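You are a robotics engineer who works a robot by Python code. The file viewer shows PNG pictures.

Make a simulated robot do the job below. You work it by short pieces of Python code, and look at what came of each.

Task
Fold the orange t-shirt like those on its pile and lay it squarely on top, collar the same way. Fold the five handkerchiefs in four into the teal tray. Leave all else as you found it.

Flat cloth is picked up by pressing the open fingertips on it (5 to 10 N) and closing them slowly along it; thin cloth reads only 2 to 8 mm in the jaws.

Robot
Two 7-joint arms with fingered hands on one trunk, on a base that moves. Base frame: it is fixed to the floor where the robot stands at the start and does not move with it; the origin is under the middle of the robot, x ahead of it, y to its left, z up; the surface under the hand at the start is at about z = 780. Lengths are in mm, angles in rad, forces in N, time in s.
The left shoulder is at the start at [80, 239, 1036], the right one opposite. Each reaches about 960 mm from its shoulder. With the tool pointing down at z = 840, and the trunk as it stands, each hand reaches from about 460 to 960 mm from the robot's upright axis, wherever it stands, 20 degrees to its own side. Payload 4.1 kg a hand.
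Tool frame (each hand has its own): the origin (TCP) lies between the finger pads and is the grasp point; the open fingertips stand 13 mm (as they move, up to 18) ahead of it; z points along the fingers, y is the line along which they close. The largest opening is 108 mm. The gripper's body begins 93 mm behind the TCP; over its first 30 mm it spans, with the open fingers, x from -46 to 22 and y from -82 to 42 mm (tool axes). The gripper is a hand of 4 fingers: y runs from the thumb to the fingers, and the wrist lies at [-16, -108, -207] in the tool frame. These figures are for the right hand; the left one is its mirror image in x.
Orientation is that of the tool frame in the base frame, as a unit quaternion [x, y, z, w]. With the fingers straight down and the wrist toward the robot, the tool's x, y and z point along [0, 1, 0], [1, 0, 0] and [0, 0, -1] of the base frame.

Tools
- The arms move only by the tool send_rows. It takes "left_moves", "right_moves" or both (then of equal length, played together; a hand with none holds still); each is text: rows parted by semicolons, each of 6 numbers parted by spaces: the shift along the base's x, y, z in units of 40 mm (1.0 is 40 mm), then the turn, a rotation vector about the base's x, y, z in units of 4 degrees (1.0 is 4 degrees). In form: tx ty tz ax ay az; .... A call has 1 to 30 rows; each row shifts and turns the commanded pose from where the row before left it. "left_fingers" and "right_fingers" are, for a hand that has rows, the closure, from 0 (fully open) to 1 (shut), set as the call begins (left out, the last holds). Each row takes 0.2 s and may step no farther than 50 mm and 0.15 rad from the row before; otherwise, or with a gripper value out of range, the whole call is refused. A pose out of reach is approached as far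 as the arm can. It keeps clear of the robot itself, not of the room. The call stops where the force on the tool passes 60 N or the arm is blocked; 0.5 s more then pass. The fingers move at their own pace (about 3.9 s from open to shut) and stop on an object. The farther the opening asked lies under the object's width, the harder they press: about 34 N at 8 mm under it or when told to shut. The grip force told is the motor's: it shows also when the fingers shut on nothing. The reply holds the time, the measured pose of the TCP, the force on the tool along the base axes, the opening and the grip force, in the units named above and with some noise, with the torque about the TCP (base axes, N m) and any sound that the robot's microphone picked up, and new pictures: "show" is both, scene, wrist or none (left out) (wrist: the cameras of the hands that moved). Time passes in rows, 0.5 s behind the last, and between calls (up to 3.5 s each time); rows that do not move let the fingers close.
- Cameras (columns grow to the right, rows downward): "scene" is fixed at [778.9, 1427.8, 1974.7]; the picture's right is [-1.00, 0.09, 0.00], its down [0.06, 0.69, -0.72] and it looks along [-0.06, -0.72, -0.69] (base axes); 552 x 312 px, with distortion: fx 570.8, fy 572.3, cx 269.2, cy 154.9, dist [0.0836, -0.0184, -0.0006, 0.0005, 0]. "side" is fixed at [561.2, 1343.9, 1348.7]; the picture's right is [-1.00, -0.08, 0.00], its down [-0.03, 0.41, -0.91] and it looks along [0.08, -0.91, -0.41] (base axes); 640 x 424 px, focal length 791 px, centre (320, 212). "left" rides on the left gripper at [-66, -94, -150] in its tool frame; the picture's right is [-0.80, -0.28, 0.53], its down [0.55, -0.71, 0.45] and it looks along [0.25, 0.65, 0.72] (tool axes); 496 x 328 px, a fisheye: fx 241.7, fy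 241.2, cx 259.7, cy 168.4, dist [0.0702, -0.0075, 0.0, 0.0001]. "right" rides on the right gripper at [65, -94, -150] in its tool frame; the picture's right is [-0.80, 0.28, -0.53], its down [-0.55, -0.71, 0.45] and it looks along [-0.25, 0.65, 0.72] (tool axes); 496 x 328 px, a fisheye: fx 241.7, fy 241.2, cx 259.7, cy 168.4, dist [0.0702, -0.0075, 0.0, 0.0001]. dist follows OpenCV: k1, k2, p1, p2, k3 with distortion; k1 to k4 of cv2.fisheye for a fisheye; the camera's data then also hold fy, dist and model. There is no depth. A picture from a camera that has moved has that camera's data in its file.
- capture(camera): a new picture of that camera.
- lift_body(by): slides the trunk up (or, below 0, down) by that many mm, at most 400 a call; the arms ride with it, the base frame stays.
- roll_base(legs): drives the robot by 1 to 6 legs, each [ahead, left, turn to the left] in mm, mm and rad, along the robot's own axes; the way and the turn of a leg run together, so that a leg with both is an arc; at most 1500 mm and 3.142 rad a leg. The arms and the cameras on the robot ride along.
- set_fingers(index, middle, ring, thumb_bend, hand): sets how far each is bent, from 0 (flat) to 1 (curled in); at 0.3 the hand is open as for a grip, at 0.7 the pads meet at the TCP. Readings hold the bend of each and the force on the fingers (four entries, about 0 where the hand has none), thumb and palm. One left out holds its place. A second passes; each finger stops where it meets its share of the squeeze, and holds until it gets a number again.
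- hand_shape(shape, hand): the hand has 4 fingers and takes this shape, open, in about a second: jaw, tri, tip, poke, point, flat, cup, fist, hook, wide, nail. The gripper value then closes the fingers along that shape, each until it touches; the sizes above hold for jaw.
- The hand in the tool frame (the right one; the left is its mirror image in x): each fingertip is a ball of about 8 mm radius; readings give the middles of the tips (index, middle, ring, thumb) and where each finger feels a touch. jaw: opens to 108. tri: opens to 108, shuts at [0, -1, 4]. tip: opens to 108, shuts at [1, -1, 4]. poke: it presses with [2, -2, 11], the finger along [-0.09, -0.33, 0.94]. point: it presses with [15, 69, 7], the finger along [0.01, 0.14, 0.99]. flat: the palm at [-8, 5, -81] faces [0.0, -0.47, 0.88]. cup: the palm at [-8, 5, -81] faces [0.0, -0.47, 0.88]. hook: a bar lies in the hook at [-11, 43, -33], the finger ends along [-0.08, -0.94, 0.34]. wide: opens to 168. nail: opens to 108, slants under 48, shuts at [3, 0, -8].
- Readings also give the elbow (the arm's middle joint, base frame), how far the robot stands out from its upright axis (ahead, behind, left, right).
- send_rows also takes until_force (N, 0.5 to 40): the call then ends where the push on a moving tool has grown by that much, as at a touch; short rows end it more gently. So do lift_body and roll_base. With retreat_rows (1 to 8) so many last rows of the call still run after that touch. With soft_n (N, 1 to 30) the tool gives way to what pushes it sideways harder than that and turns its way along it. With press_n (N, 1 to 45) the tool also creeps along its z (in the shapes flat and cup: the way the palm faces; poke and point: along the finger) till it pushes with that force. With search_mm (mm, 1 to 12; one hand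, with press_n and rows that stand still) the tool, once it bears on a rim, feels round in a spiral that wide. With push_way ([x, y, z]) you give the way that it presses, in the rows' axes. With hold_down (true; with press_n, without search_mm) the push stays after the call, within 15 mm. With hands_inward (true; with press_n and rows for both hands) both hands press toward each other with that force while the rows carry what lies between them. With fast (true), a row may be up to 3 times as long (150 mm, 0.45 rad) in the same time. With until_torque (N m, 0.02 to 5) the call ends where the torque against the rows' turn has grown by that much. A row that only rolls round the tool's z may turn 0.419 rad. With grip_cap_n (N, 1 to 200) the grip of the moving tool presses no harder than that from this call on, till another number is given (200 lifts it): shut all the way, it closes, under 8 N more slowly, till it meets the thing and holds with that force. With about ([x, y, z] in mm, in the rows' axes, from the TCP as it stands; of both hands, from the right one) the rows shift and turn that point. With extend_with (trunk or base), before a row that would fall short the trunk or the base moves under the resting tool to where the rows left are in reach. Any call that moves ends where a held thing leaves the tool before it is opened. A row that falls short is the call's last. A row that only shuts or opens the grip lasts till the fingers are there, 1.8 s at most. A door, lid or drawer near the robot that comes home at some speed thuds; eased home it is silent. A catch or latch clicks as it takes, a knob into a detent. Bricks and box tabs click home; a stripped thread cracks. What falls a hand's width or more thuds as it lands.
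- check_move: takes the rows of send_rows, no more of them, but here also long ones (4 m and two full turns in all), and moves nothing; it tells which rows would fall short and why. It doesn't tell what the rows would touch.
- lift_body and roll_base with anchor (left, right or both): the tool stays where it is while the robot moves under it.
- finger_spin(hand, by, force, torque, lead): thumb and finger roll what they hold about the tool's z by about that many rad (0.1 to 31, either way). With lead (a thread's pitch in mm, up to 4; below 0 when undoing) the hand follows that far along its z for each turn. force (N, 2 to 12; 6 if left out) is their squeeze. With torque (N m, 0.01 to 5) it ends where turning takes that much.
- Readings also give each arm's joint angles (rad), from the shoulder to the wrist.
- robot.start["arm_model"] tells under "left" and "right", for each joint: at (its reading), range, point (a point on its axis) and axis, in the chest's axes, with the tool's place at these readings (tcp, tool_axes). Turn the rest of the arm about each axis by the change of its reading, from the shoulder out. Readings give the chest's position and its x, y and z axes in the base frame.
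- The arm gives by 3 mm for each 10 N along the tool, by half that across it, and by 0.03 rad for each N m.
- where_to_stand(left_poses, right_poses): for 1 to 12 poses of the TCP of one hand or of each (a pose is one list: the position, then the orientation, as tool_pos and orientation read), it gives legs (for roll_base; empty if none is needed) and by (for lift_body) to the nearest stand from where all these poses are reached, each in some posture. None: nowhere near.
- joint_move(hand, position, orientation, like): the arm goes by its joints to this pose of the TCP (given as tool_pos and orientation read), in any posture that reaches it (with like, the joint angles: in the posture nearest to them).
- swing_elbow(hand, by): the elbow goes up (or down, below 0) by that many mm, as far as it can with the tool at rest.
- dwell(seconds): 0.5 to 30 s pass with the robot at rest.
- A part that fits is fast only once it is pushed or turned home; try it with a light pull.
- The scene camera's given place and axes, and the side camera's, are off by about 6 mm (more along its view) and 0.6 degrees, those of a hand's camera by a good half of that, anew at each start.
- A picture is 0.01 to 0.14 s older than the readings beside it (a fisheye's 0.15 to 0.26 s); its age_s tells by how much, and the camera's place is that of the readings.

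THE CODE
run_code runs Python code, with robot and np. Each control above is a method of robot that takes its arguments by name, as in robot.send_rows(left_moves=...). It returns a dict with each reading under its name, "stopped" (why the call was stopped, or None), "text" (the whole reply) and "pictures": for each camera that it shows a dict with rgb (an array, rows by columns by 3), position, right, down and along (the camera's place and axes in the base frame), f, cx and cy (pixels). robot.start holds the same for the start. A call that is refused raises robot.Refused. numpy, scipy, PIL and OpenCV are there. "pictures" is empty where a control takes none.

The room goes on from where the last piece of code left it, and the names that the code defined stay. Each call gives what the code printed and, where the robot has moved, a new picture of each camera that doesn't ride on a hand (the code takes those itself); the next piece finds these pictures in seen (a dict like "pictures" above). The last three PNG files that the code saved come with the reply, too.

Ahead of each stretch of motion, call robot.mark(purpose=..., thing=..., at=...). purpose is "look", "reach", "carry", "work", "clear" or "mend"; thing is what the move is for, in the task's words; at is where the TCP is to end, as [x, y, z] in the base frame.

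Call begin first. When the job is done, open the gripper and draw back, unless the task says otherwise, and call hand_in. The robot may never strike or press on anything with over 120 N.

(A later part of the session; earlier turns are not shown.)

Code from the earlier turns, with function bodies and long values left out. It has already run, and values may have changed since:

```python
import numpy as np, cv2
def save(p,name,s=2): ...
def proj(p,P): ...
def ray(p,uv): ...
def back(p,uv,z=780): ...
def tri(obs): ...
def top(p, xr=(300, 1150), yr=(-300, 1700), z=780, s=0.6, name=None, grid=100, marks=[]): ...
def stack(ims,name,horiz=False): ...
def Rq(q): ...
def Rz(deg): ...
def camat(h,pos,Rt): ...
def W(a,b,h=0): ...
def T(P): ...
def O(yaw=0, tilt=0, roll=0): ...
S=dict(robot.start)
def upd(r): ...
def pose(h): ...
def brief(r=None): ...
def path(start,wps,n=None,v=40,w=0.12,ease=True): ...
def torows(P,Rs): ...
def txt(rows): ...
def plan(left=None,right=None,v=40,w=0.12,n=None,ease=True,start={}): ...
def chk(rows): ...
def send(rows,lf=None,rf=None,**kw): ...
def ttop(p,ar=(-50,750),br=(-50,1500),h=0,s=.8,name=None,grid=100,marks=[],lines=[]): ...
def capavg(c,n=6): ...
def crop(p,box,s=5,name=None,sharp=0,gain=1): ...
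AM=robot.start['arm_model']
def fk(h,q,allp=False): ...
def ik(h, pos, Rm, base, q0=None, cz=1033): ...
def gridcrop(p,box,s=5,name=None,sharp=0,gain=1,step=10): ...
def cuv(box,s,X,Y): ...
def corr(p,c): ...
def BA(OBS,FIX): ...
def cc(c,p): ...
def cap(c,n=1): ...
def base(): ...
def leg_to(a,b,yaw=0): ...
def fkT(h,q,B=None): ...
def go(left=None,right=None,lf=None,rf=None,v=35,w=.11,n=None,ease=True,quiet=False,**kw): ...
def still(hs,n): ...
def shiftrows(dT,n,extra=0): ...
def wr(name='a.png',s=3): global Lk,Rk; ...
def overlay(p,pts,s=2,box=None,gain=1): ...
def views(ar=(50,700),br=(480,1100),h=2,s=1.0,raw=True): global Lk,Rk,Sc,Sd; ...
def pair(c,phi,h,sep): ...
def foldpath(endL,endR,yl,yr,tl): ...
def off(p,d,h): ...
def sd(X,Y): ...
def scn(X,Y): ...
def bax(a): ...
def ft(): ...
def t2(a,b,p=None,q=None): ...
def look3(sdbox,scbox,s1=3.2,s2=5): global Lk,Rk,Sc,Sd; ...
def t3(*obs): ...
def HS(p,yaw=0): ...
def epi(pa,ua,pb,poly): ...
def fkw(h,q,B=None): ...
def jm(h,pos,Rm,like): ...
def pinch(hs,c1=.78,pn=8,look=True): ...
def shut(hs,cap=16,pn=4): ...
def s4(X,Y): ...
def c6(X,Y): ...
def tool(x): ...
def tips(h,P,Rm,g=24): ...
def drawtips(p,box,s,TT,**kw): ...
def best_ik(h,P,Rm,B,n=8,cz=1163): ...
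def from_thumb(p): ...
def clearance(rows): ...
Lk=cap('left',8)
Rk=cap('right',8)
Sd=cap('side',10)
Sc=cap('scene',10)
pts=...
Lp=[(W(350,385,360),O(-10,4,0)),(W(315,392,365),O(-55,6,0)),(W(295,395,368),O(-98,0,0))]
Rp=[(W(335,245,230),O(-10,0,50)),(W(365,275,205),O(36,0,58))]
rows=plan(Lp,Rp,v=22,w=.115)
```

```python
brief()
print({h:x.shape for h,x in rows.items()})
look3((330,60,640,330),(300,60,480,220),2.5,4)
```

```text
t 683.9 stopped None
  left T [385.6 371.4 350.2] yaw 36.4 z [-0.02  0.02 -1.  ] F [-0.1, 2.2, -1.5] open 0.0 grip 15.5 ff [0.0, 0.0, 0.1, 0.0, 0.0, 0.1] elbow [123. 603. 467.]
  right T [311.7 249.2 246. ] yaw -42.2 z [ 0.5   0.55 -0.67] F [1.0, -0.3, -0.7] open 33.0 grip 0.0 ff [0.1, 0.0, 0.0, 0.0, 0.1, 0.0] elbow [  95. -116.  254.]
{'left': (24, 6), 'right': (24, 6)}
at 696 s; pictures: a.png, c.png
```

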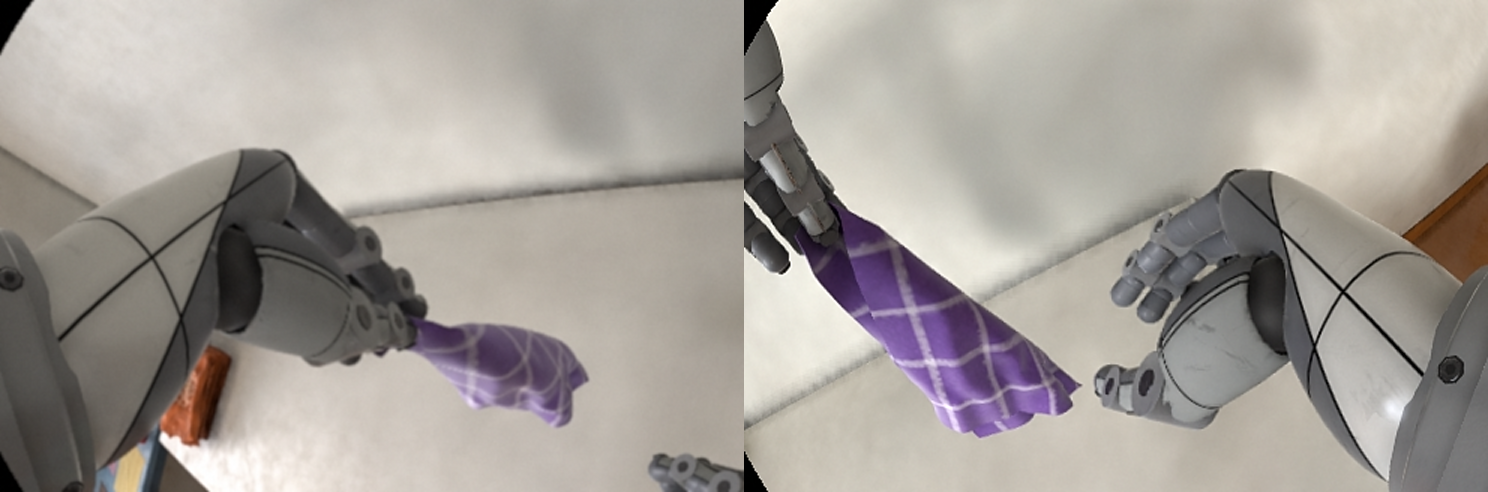

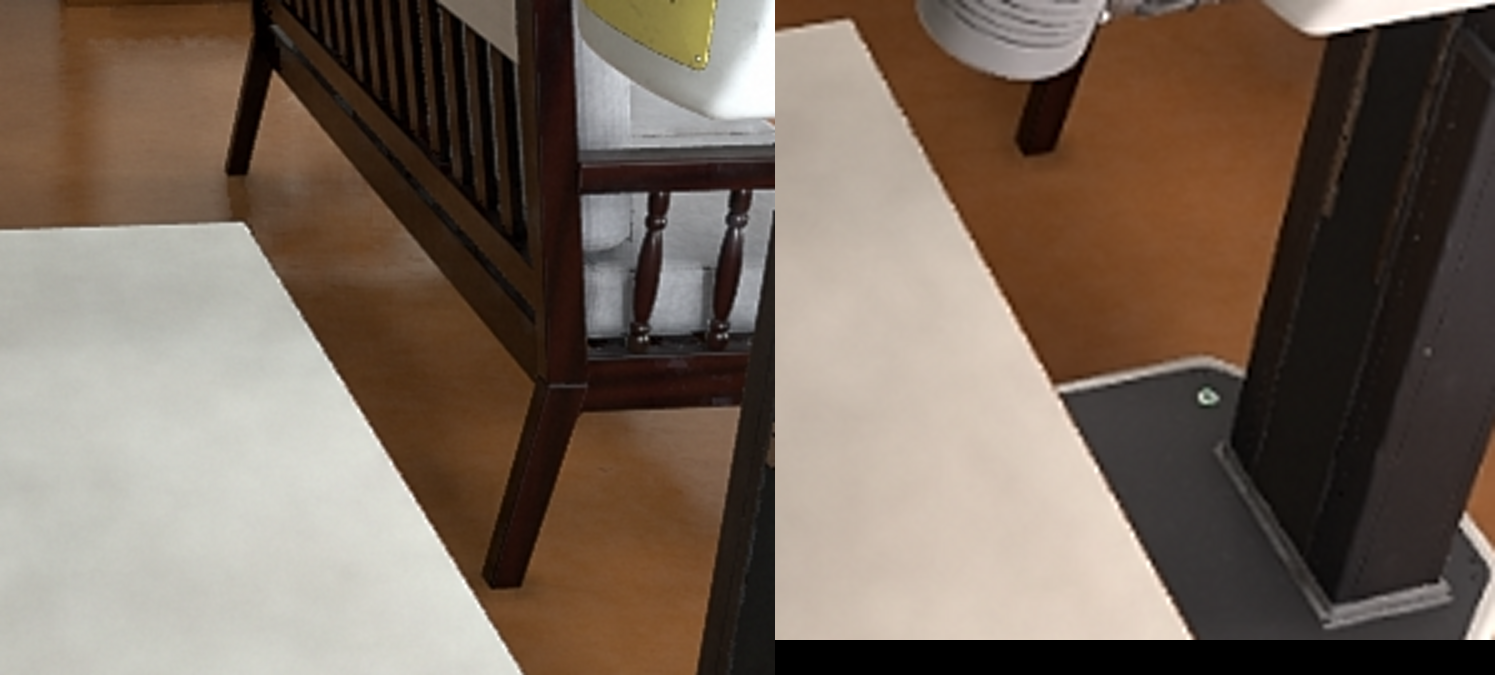

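```python
print(proj(Sd,W(385,371,350)),proj(Sd,W(385,371,50)),proj(Sc,W(385,371,350)),proj(Sc,W(385,371,50)))
Lp=[(W(350,385,360),O(-10,4,0)),(W(315,392,365),O(-55,6,0)),(W(295,395,368),O(-98,0,0))]
Rp=[(W(335,245,230),O(-10,0,50)),(W(365,275,205),O(36,0,58))]
r2=plan(Lp,Rp,n=24)
print(np.abs(r2['left']-rows['left']).max(),np.abs(r2['right']-rows['right']).max())
print(chk(rows)); clearance(rows)
stack([crop(Sd,(0,0,640,424),1.3),crop(Sc,(0,0,552,312),1.5)],'c.png',True)
```

```text
[238.08241809  15.26131159] [246.38477099 202.18971483] [230.40174554  52.90485003] [235.48655524 139.19390067]
5.686423554251974e-15 6.5503158452884236e-15
every row is in reach
left fingertips at the last pose, as now bent (base frame): [[670.0, 179.0, 1145.0], [692.0, 179.0, 1145.0], [710.0, 185.0, 1150.0], [680.0, 187.0, 1146.0]]
right fingertips at the last pose, as now bent (base frame): [[781.0, 100.0, 992.0], [789.0, 93.0, 976.0], [797.0, 84.0, 964.0], [752.0, 60.0, 983.0]]
tcp max 214.0 cam-cam 153.0 cam-body 197.0 body-body 262.0
at 699 s; pictures: scene, side, c.png
```

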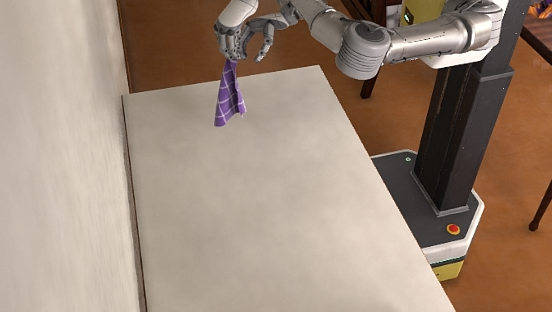

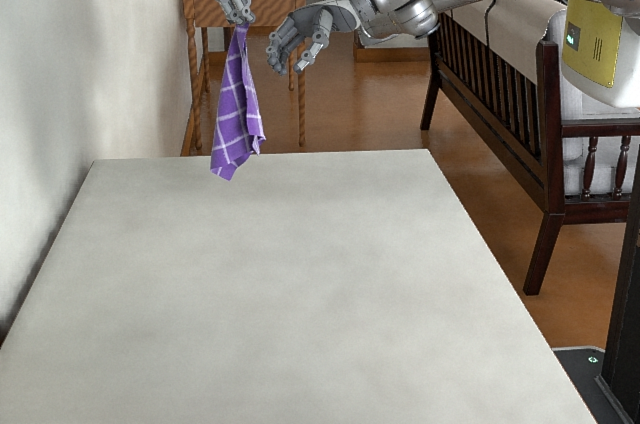

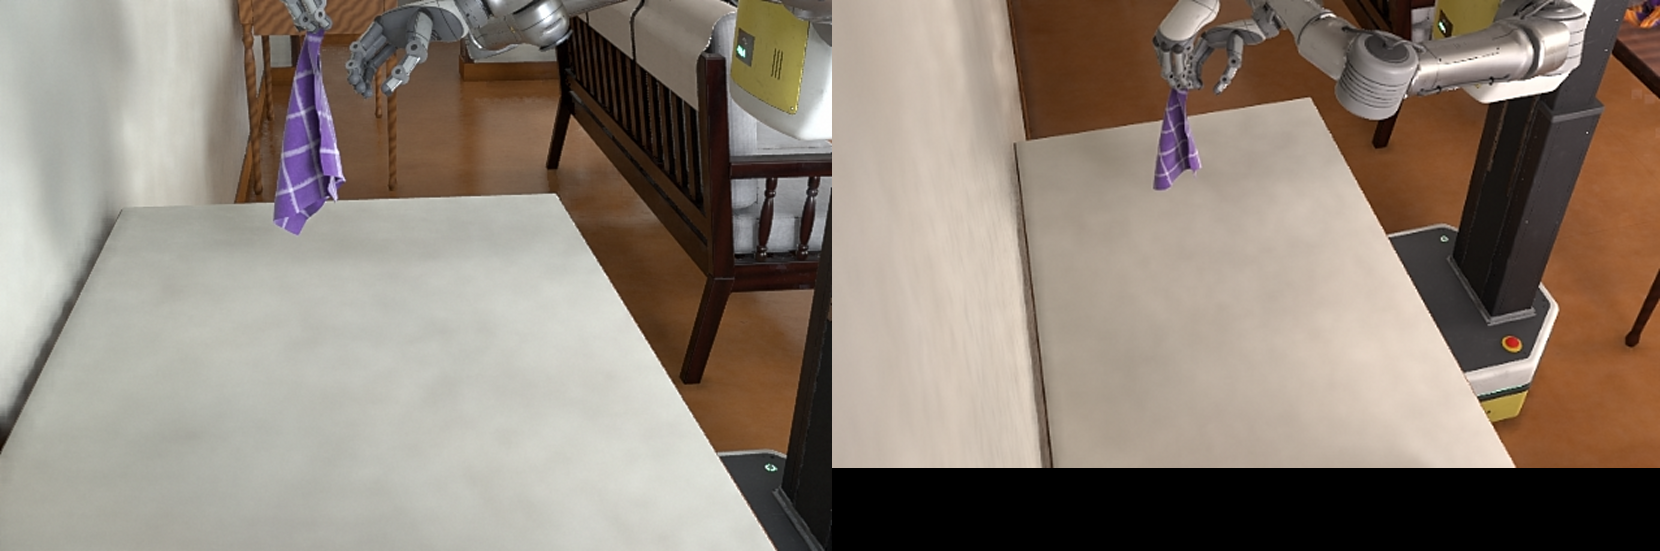

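```python
robot.mark(purpose='reach',thing='second corner of the purple handkerchief',at=W(365,275,205).round().tolist())
r=send(rows,rf=.74); brief(r)
if r['stopped'] or 'short' in r['text']: print(r['text'][:400])
look3((210,0,370,200),(215,20,335,140),4,6)
```

```text
t 704.5 stopped None
  left T [294.7 395.6 367.5] yaw -98.3 z [ 0. -0. -1.] F [0.8, 0.6, -0.6] open 0.0 grip 16.3 ff [0.0, 0.1, 0.0, 0.0, 0.0, 0.0] elbow [ 76. 706. 450.]
  right T [364.4 275.  204.9] yaw 36.1 z [-0.5   0.69 -0.53] F [2.0, 1.5, 1.3] open 27.0 grip 0.0 ff [0.1, 0.0, 0.0, 0.0, 0.0, 0.0] elbow [ 104. -142.  316.]
at 705 s; pictures: scene, side, a.png, c.png
```

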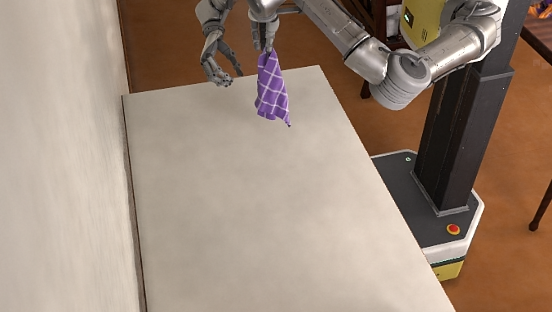

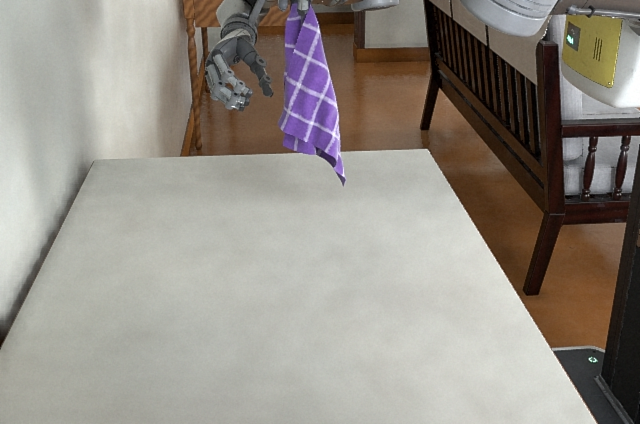

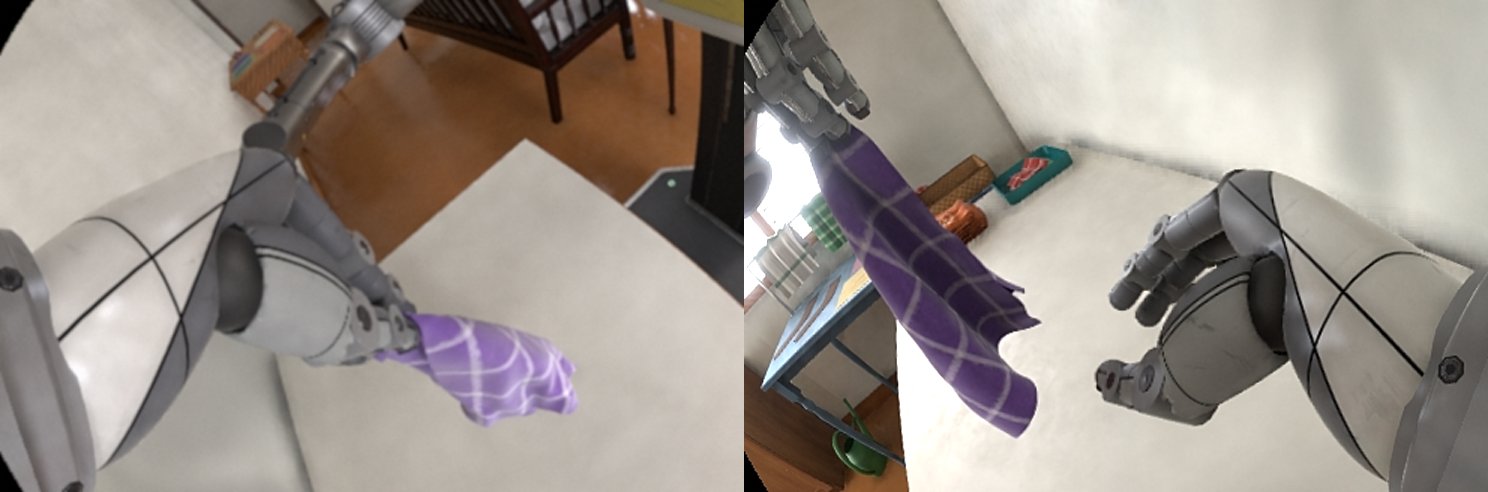

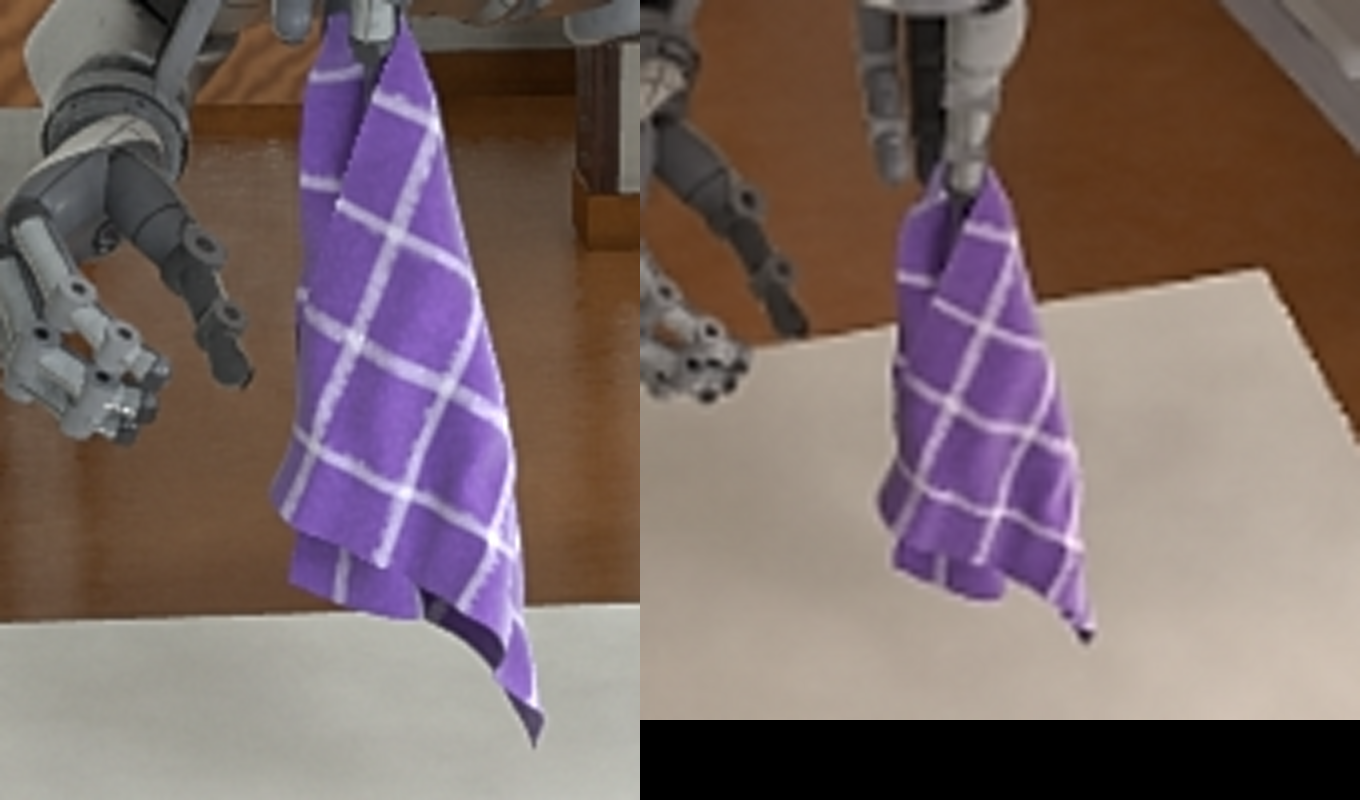

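```python
Lk=cap('left',4);Rk=cap('right',4);Sd=cap('side',5);Sc=cap('scene',5)
gridcrop(Rk,(40,80,240,310),5,'a.png',gain=1.6,sharp=.5)
stack([gridcrop(Sd,(265,80,355,195),8,sharp=.5),gridcrop(Sc,(245,70,305,135),12,sharp=.5)],'c.png',True)
gridcrop(Lk,(260,190,400,300),7,'b.png',sharp=.5)
```

```text
at 705 s; pictures: a.png, c.png, b.png
```

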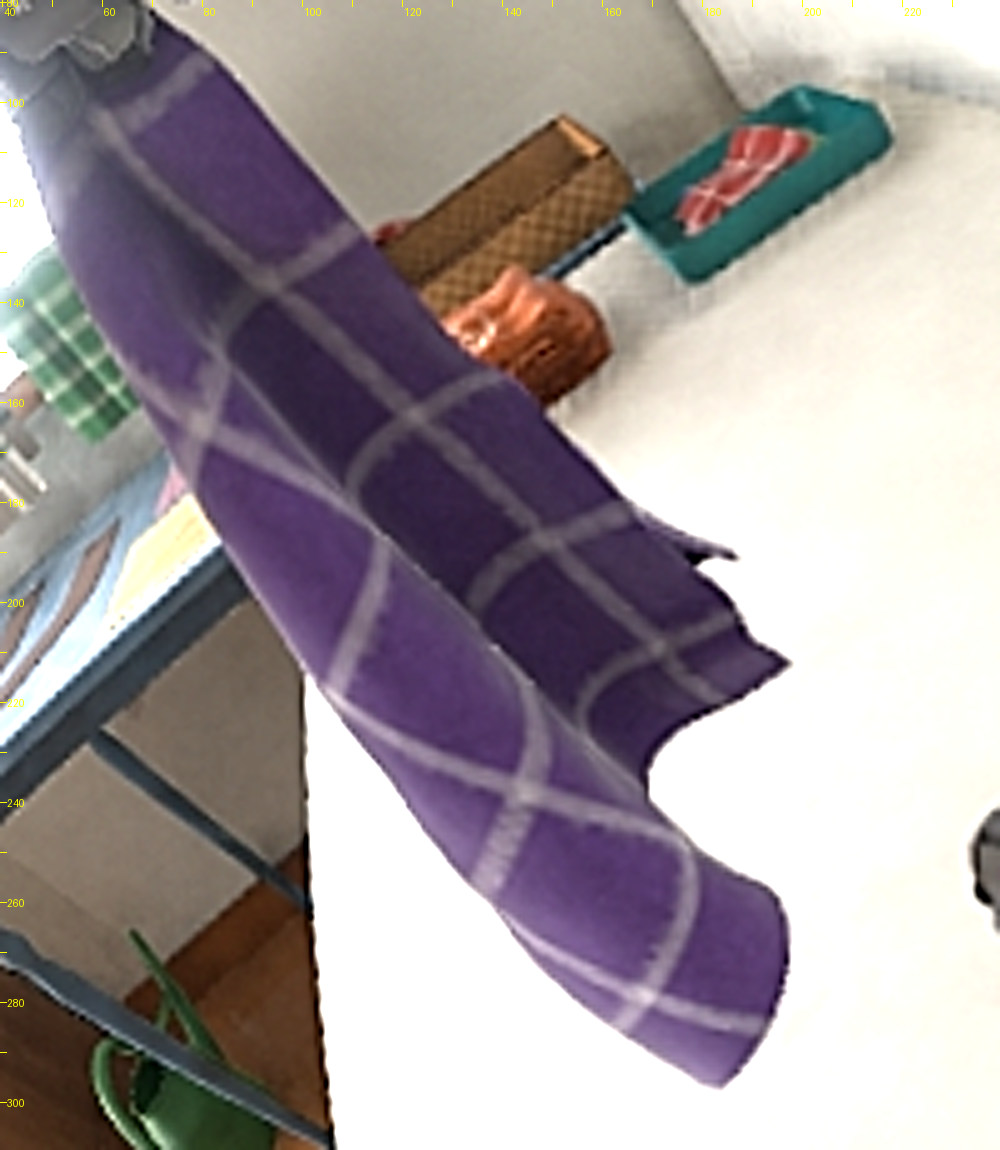

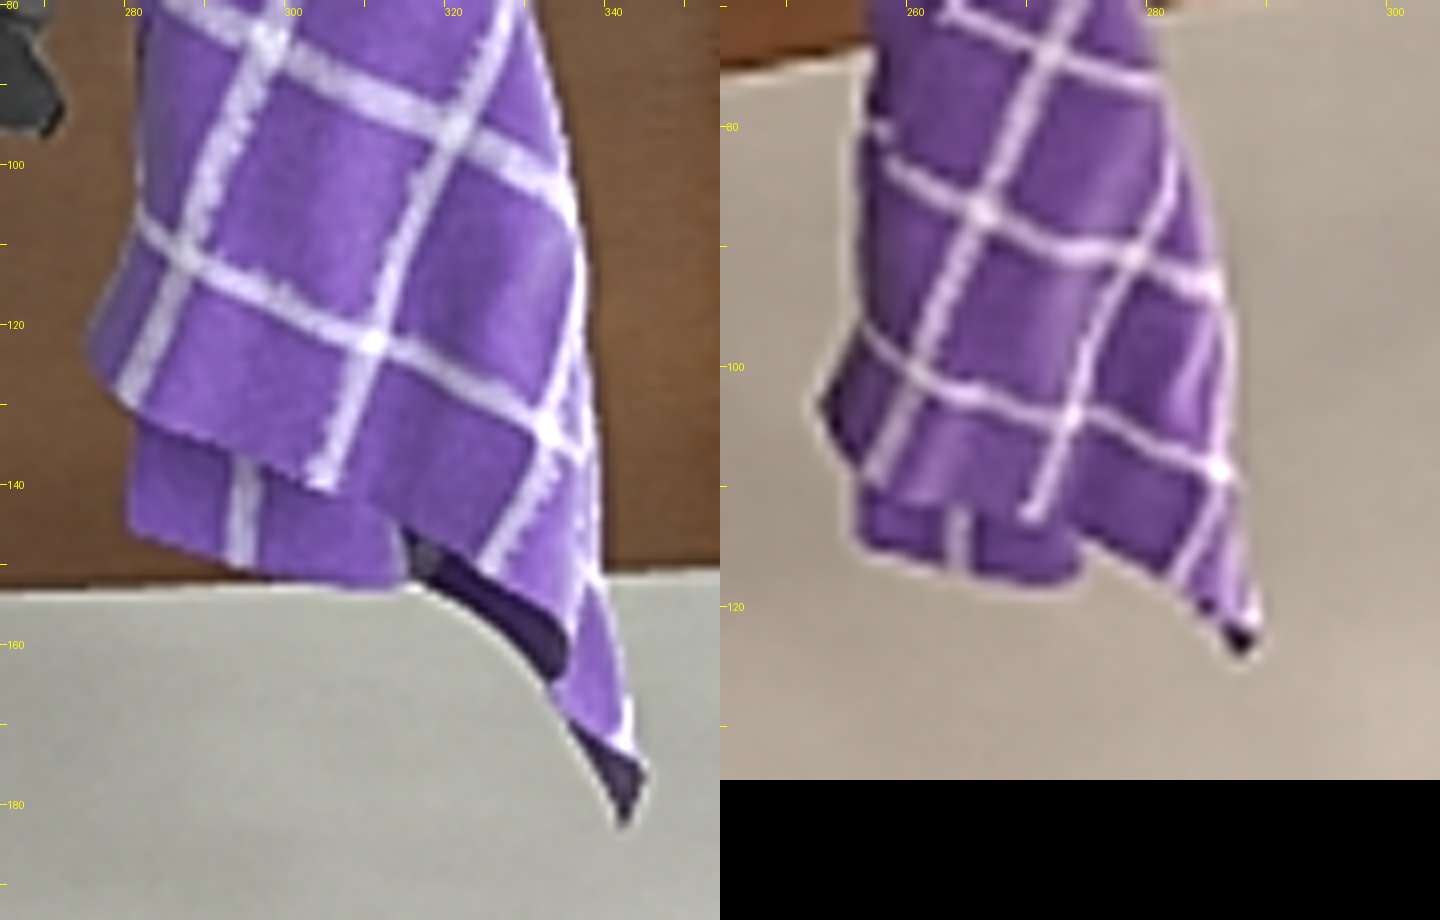

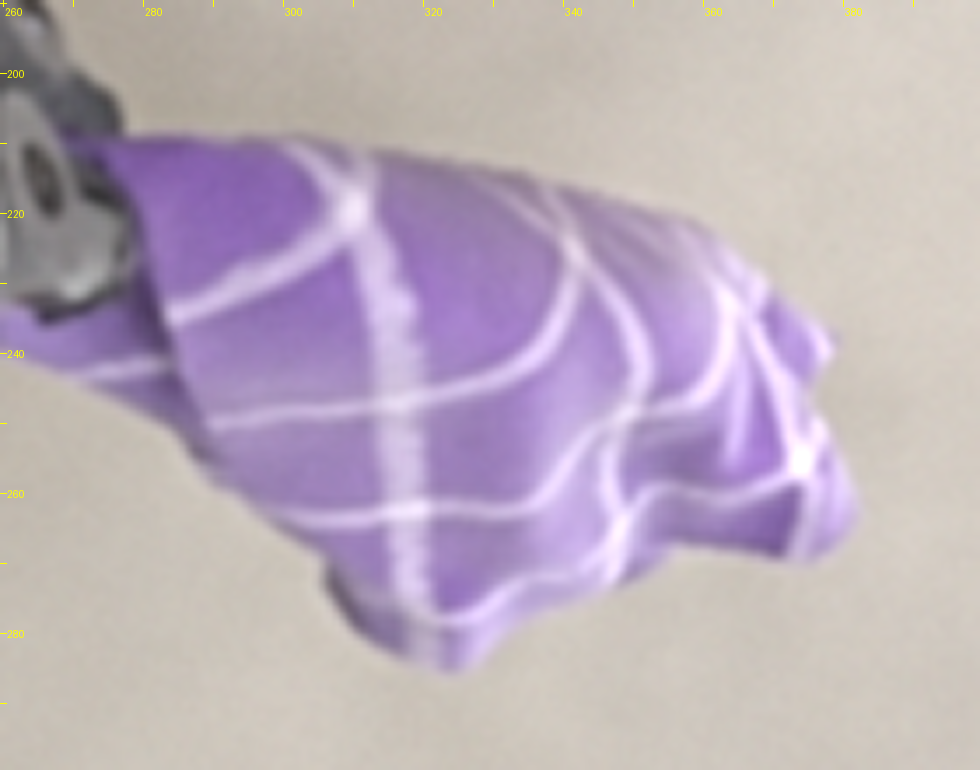

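```python
print('P2',t3((Rk,(197.3,212)),(Sd,(280.3,145.5)),(Sc,(255.8,114.7))))
print('stripe end',t3((Rk,(183.5,219)),(Sd,(294.7,150.3)),(Sc,(264.2,116.8))))
print('P4',t3((Rk,(187,191)),(Sd,(275,123)),(Sc,(252.3,103))))
print('P3',t3((Rk,(183,296)),(Sd,(342.3,182.5)),(Sc,(287.7,124))))
print('curl',t3((Rk,(169,236)),(Sd,(315,152)),(Sc,(274.5,117))))
print('P4 stripe end',t3((Lk,(320,284)),(Sd,(280.3,129.5)),(Sc,(257,109.5))))
print('P4 stripe2 end',t3((Lk,(346,273)),(Sd,(304.5,140.3)),(Sc,(270.3,112.7))))
P,Rm=pose('right'); print([T(t).round() for t in tips('right',P,Rm,21)]); ft()
```

```text
P2 ([328.5, 402.0, 156.8], [0.5, 0.3, 0.4])
stripe end ([307.3, 413.9, 153.4], [0.5, 1.1, 0.9])
P4 ([335.9, 395.9, 193.3], [0.9, 2.2, 1.8])
P3 ([229.6, 377.5, 80.1], [2.8, 1.3, 1.9])
curl ([276.9, 413.7, 147.8], [0.0, 1.1, 1.1])
P4 stripe end ([328.8, 418.2, 188.1], [0.3, 0.4, 0.4])
P4 stripe2 end ([293.0, 423.0, 172.1], [1.2, 1.2, 1.2])
[array([377., 294., 211.]), array([382., 286., 194.]), array([390., 276., 181.]), array([347., 264., 201.])]
['left_fingertips: [[-6.3, 7.4, 6.6], [9.7, 2.6, 3.8], [27.8, -0.2, -0.1], [-1.8, -5.0, 3.9]]', 'right_fingertips: [[8.8, 22.4, 4.4], [-9.7, 21.9, 4.1], [-26.5, 22.8, 0.1], [-0.5, -22.1, 3.3]]']
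at 705 s; pictures: none, as the robot has not moved
```

```python
G=np.array([319.0,407.2,168.])
B=base(); print(B)
for yaw in (45,52,58):
    for roll in (68,76):
        Rm=O(yaw,0,roll); P=W(*G)-3.5*Rm[:,2]
        b=best_ik('right',P,Rm,B,n=4)
        rows=plan(right=[(P-55*Rm[:,2]+W(0,-8,0)-W(0,0,0),Rm),(P,Rm)],v=18)
        print(yaw,roll,None if b is None else (round(b[0],2),b[1].round(2)),chk(rows).split('\n')[0],len(rows['right']))
print(S['right_joint angles'],AM['right']['range'])
for (a,h) in [(250,270),(205,245),(195,218),(248,156),(345,66),(470,23),(510,40)]:
    out=[]
    for yaw in (-90,-70):
        b=best_ik('left',W(a-8,525,h),O(yaw,0,0),B,n=4); out.append(None if b is None else round(b[0],2))
    b=best_ik('right',W(a,338,h),O(5,0,0),B,n=4); out.append(None if b is None else round(b[0],2))
    print(a,h,out)
```

```text
(np.float64(-327.26274009577423), np.float64(256.1645153900237), np.float64(0.5413529738155702))
45 68 (np.float64(0.66), array([ 1.15,  0.39, -0.91,  1.15,  2.2 , -0.91,  0.16])) every row is in reach 10
45 76 (np.float64(0.59), array([ 1.11,  0.34, -0.83,  1.06,  2.27, -0.98,  0.12])) every row is in reach 10
52 68 (np.float64(0.63), array([ 1.2 ,  0.3 , -0.84,  0.93,  2.23, -1.12,  0.03])) every row is in reach 10
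52 76 (np.float64(0.59), array([ 1.17,  0.24, -0.75,  0.81,  2.27, -1.21,  0.  ])) every row is in reach 10
58 68 (np.float64(0.59), array([ 1.27,  0.19, -0.77,  0.67,  2.22, -1.33, -0.11])) right hand would fall short: row 6 (row 6: the arm is stretched; short by 6.0 mm and 0.035 rad; another posture of the arm reaches the last pose; with extend_with the robot looks for a place from which the rows are in reach) 10
58 76 (np.float64(0.37), array([ 1.28,  0.05, -0.39,  0.41,  1.96, -1.52, -0.14])) right hand would fall short: row 6 (row 6: the arm is stretched; short by 13.0 mm and 0.087 rad; another posture of the arm reaches the last pose; with extend_with the robot looks for a place from which the rows are in reach) 10
[1.173, 0.738, -0.962, 1.429, 2.135, -0.813, 0.302] [[-1.15192, 2.96706], [-0.40143, 2.56563], [-2.56563, 2.56563], [0.03491, 2.51327], [-2.86234, 2.86234], [-2.00713, 2.00713], [-3.00197, 3.00197]]
250 270 [np.float64(0.66), np.float64(0.5), np.float64(0.47)]
205 245 [np.float64(0.48), np.float64(0.34), np.float64(0.34)]
195 218 [np.float64(0.43), np.float64(0.3), np.float64(0.32)]
248 156 [np.float64(0.62), np.float64(0.48), np.float64(0.49)]
345 66 [np.float64(0.84), np.float64(0.9), np.float64(0.74)]
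470 23 [None, np.float64(0.68), np.float64(0.6)]
510 40 [None, None, np.float64(0.46)]
at 705 s; pictures: scene, side
```

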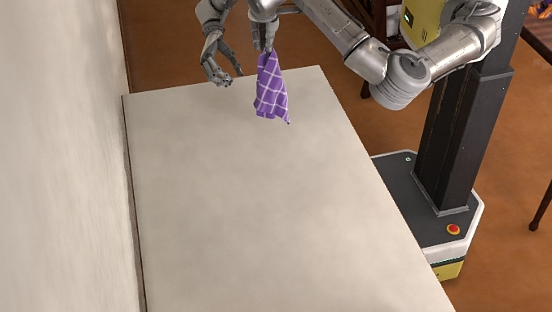

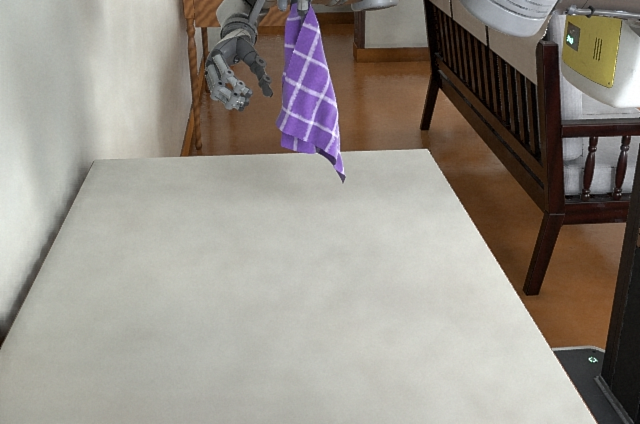

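```python
Lk=cap('left',4);Rk=cap('right',4);Sd=cap('side',5);Sc=cap('scene',5)
gridcrop(Rk,(130,150,240,260),8,'a.png',gain=1.6,sharp=.5)
stack([gridcrop(Sd,(265,80,355,195),8,sharp=.5),gridcrop(Sc,(245,70,305,135),12,sharp=.5)],'c.png',True)
```

```text
at 705 s; pictures: a.png, c.png
```

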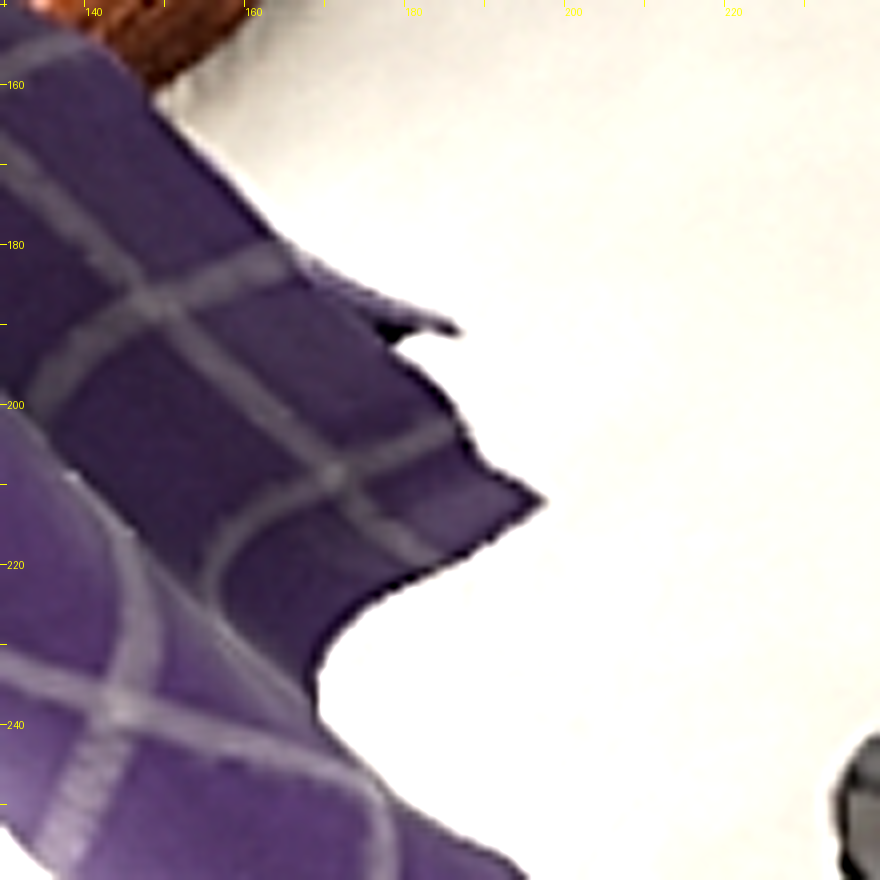

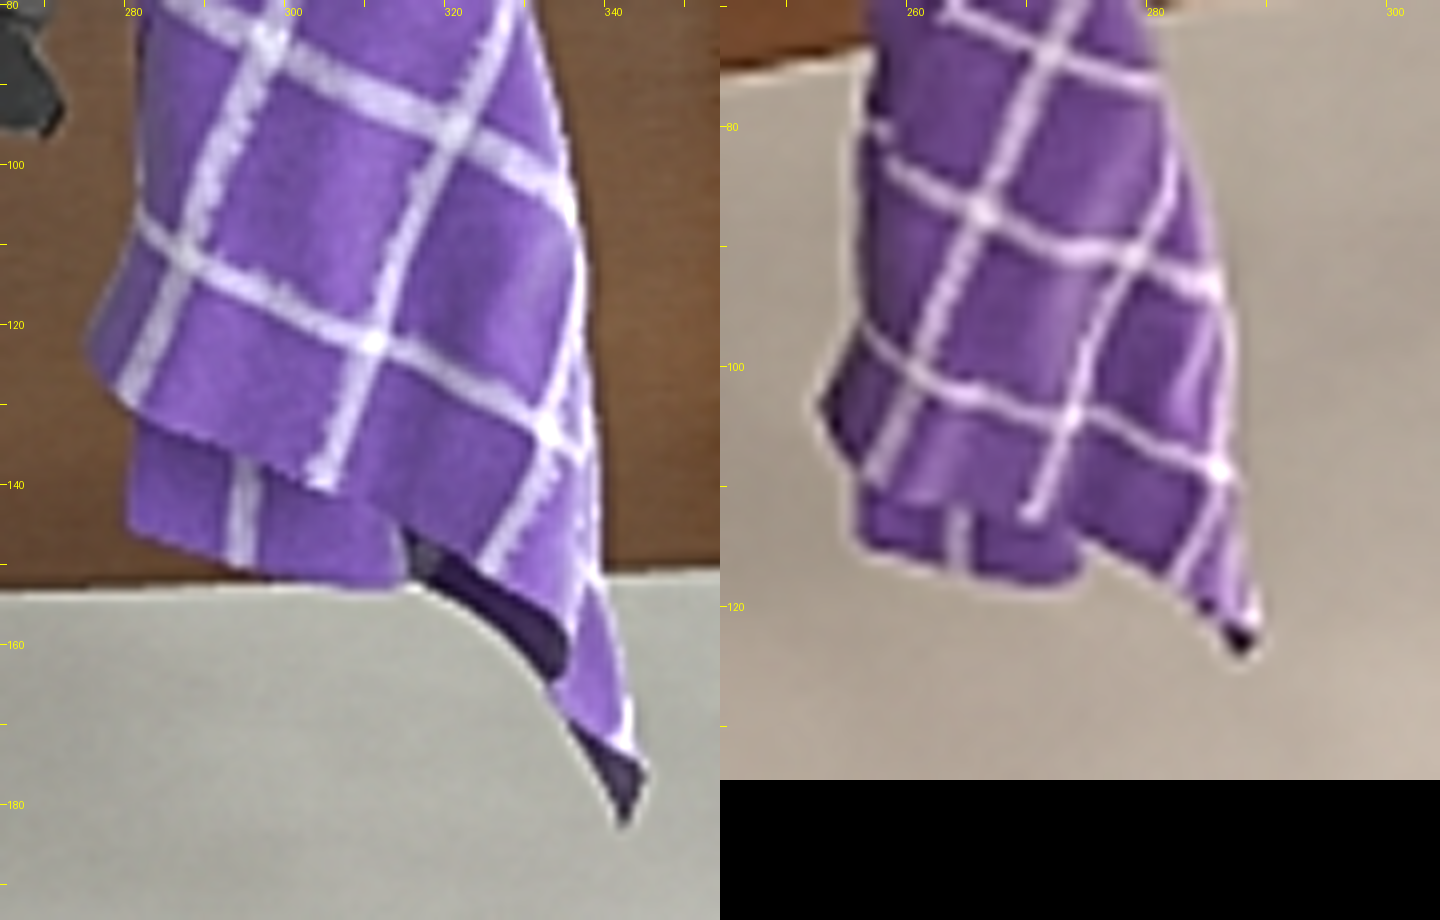

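```python
G=np.array([317.5,407.8,168.])
Rm=O(50,0,74); P=W(*G)-3.5*Rm[:,2]
dpre=-55*Rm[:,2]+W(-2,-7,-6)-W(0,0,0)
robot.mark(purpose='reach',thing='second corner of the purple handkerchief',at=P.round().tolist())
r=go(right=[(P+dpre,Rm),(P,Rm)],rf=.76,v=16)
Lk=cap('left',3);Rk=cap('right',3);Sd=cap('side',4);Sc=cap('scene',4)
gridcrop(Rk,(150,140,330,310),5,'a.png',gain=1.5,sharp=.5)
stack([gridcrop(Sd,(245,80,355,195),7,sharp=.5),gridcrop(Sc,(230,70,305,135),10,sharp=.5)],'c.png',True); ft()
```

```text
11 rows
t 708.6 stopped None
  left T [295.2 396.  367.3] yaw -98.2 z [ 0. -0. -1.] F [0.1, 0.9, 0.0] open 0.0 grip 15.4 ff [0.0, 0.0, 0.1, 0.0, 0.0, 0.0] elbow [ 77. 706. 449.]
  right T [320.6 405.4 168.9] yaw 49.9 z [-0.74  0.62 -0.28] F [1.2, 1.6, -1.9] open 25.5 grip 0.1 ff [0.0, 0.1, 0.0, 0.1, 0.0, 0.1] elbow [124.  -6. 258.]
['left_fingertips: [[-6.3, 7.4, 6.6], [9.7, 2.6, 3.8], [27.8, -0.2, -0.1], [-1.8, -5.0, 3.9]]', 'right_fingertips: [[8.4, 21.5, 4.5], [-10.2, 21.1, 4.2], [-27.4, 20.8, 1.0], [-1.2, -21.0, 3.2]]']
at 709 s; pictures: scene, side, a.png, c.png
```

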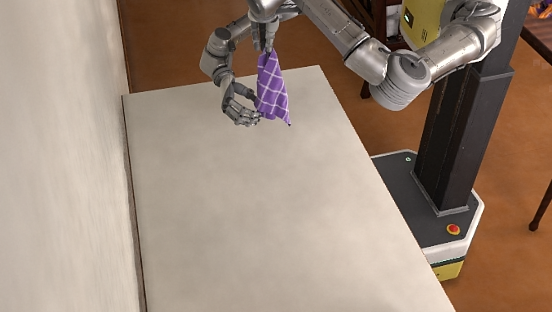

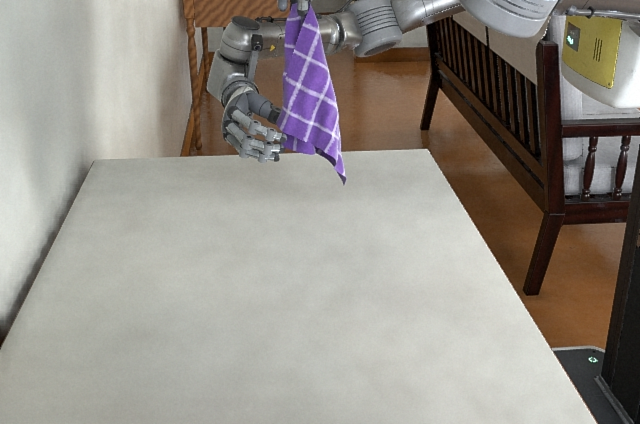

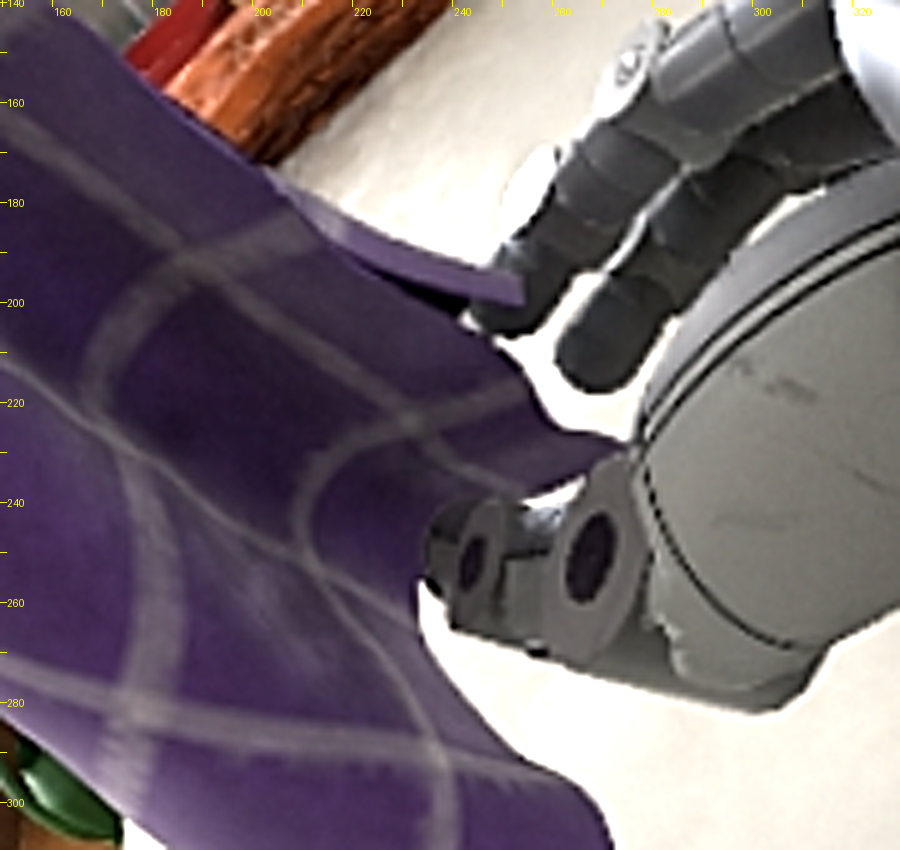

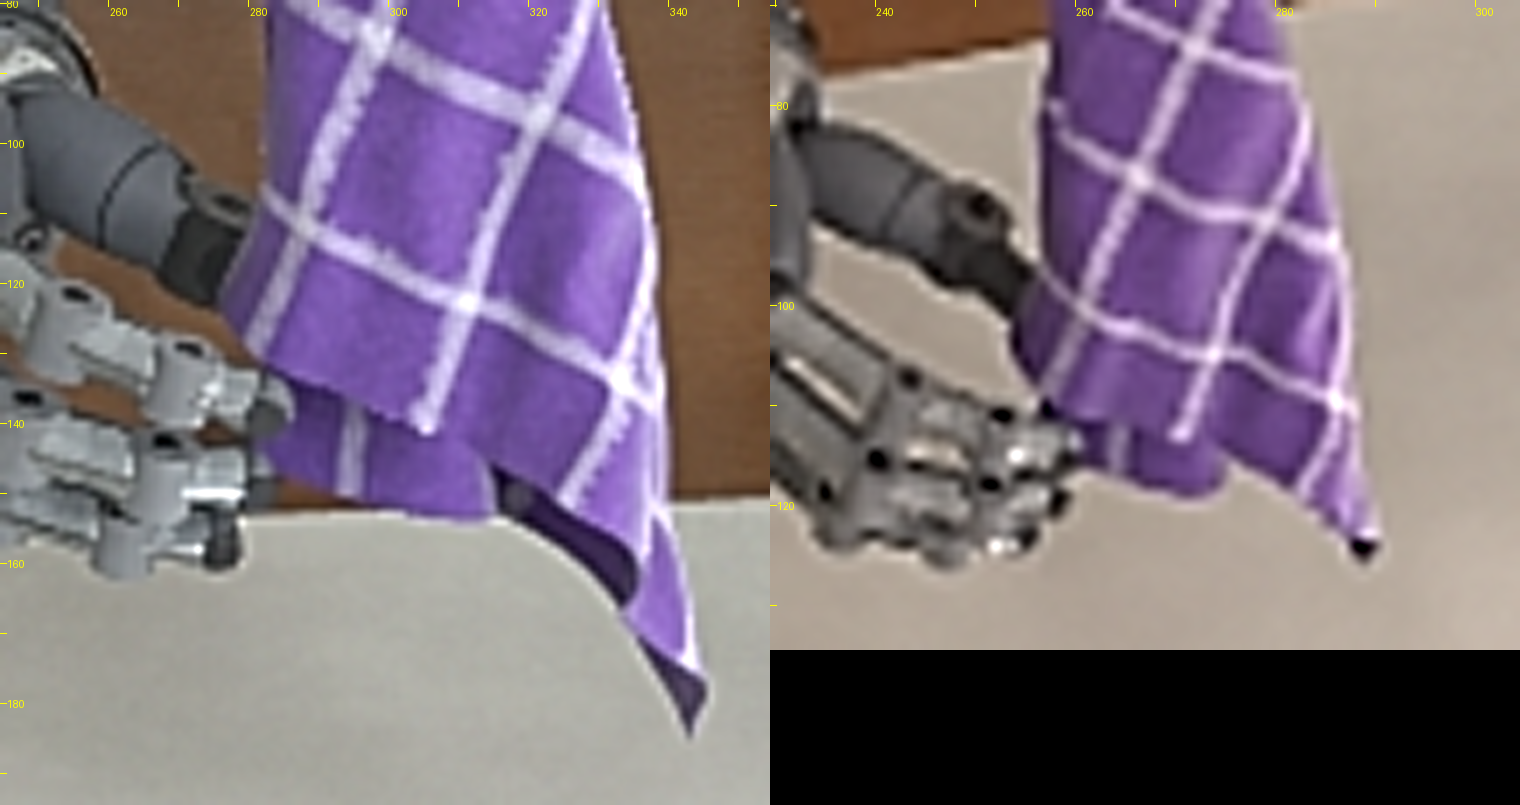

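```python
P,Rm=pose('right')
print(proj(Rk,P+3.5*Rm[:,2]),proj(Rk,W(328.5,402,156.8)),proj(Rk,W(307.3,413.9,153.4)),proj(Rk,W(335.9,395.9,193.3)))
se=t3((Rk,(252,238)),(Sd,(294.7,150.6)),(Sc,(264.3,117)));print('stripe end',se,(W(*se[0])-P)@Rm)
p4=t3((Rk,(254,200)),(Sd,(275.3,123)),(Sc,(253.3,103)));print('P4',p4,(W(*p4[0])-P)@Rm)
# points of the flap on plane y=0 of the tool
for uv in [(276,228),(260,224),(254,216),(247,208),(231,225),(252,238)]:
    d=ray(Rk,uv); t=-((Rk['position']-P)@Rm[:,1]+0)/(d@Rm[:,1]); print(uv,((Rk['position']+t*d-P)@Rm).round(1))
drawtips(Rk,(200,170,310,280),8,tips('right',P,Rm,6),gain=1.6).save('a.png')
```

```text
[254.07995096 223.85163216] [274.63549279 226.78098636] [253.7932728  236.95331303] [254.04757457 196.60756365]
stripe end ([306.7, 413.9, 152.9], [1.3, 1.2, 0.9]) [-10.95713648  -2.40595061  19.88488335]
P4 ([334.3, 394.2, 191.9], [0.4, 1.7, 1.6]) [ 17.2384397    0.17118204 -23.34956901]
(276, 228) [-13.4   0.   -8.1]
(260, 224) [-2.8  0.  -1. ]
(254, 216) [ 6.5  0.  -6.5]
(247, 208) [ 15.5  -0.  -10.8]
(231, 225) [10.2  0.  25.3]
(252, 238) [-12.6  -0.   26.7]
at 709 s; pictures: a.png
```

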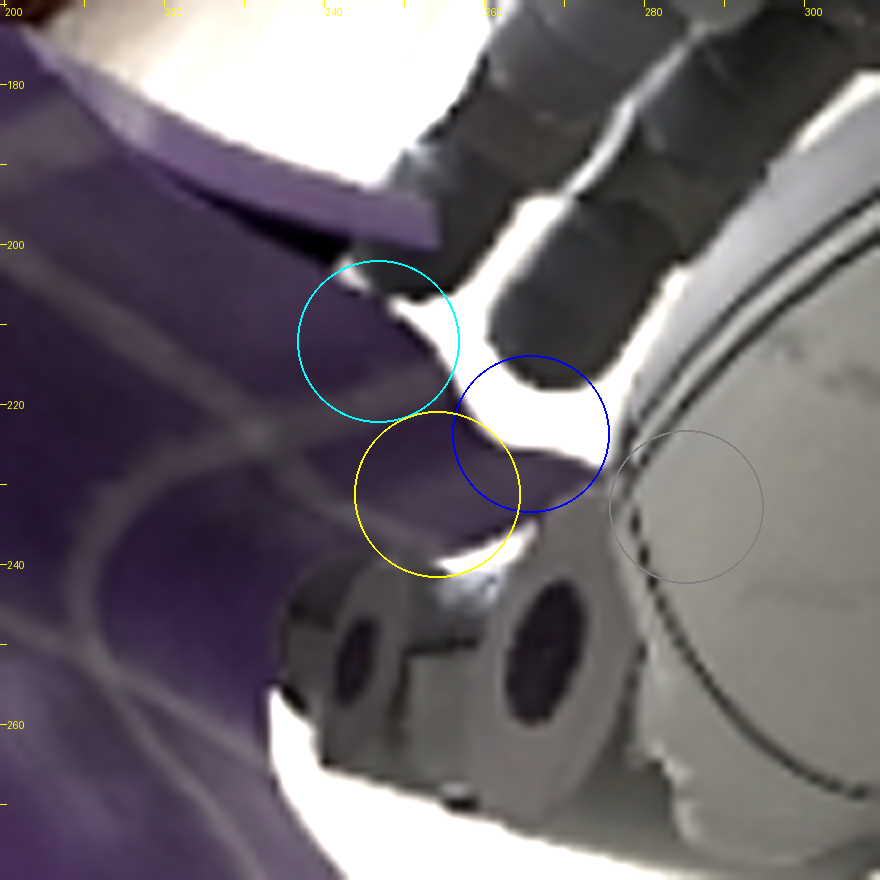

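```python
P,Rm=pose('right')
robot.mark(purpose='reach',thing='second corner of the purple handkerchief',at=(P+5*Rm[:,2]).round().tolist())
d=5*Rm[:,2]/40/2
rows={'right':np.r_[np.tile(np.r_[d,0,0,0],(2,1)),np.zeros((5,6))]}
r=send(rows,rf=1,grip_cap_n=16); brief(r); ft()
Lk=cap('left',3);Rk=cap('right',3);Sd=cap('side',4);Sc=cap('scene',4)
gridcrop(Rk,(150,140,330,310),5,'a.png',gain=1.5,sharp=.5)
stack([gridcrop(Sd,(245,80,355,195),7,sharp=.5),gridcrop(Sc,(230,70,305,135),10,sharp=.5)],'c.png',True)
```

```text
t 710.8 stopped None
  left T [295.2 396.1 367.3] yaw -98.2 z [ 0. -0. -1.] F [0.0, 0.7, -0.1] open 0.0 grip 16.4 ff [0.0, 0.0, 0.0, 0.0, 0.1, 0.1] elbow [ 77. 706. 449.]
  right T [316.4 408.9 167.2] yaw 49.9 z [-0.74  0.62 -0.28] F [1.3, 1.6, -3.6] open 0.0 grip 15.9 ff [0.0, 0.0, 0.0, 0.1, 0.0, 0.1] elbow [124.  -7. 256.]
['left_fingertips: [[-6.3, 7.4, 6.6], [9.7, 2.6, 3.8], [27.8, -0.2, -0.1], [-1.8, -5.0, 3.9]]', 'right_fingertips: [[8.6, 4.0, 5.8], [-9.8, 1.2, 4.9], [-26.6, -0.6, -0.3], [1.5, -8.1, 4.1]]']
at 711 s; pictures: scene, side, a.png, c.png
```

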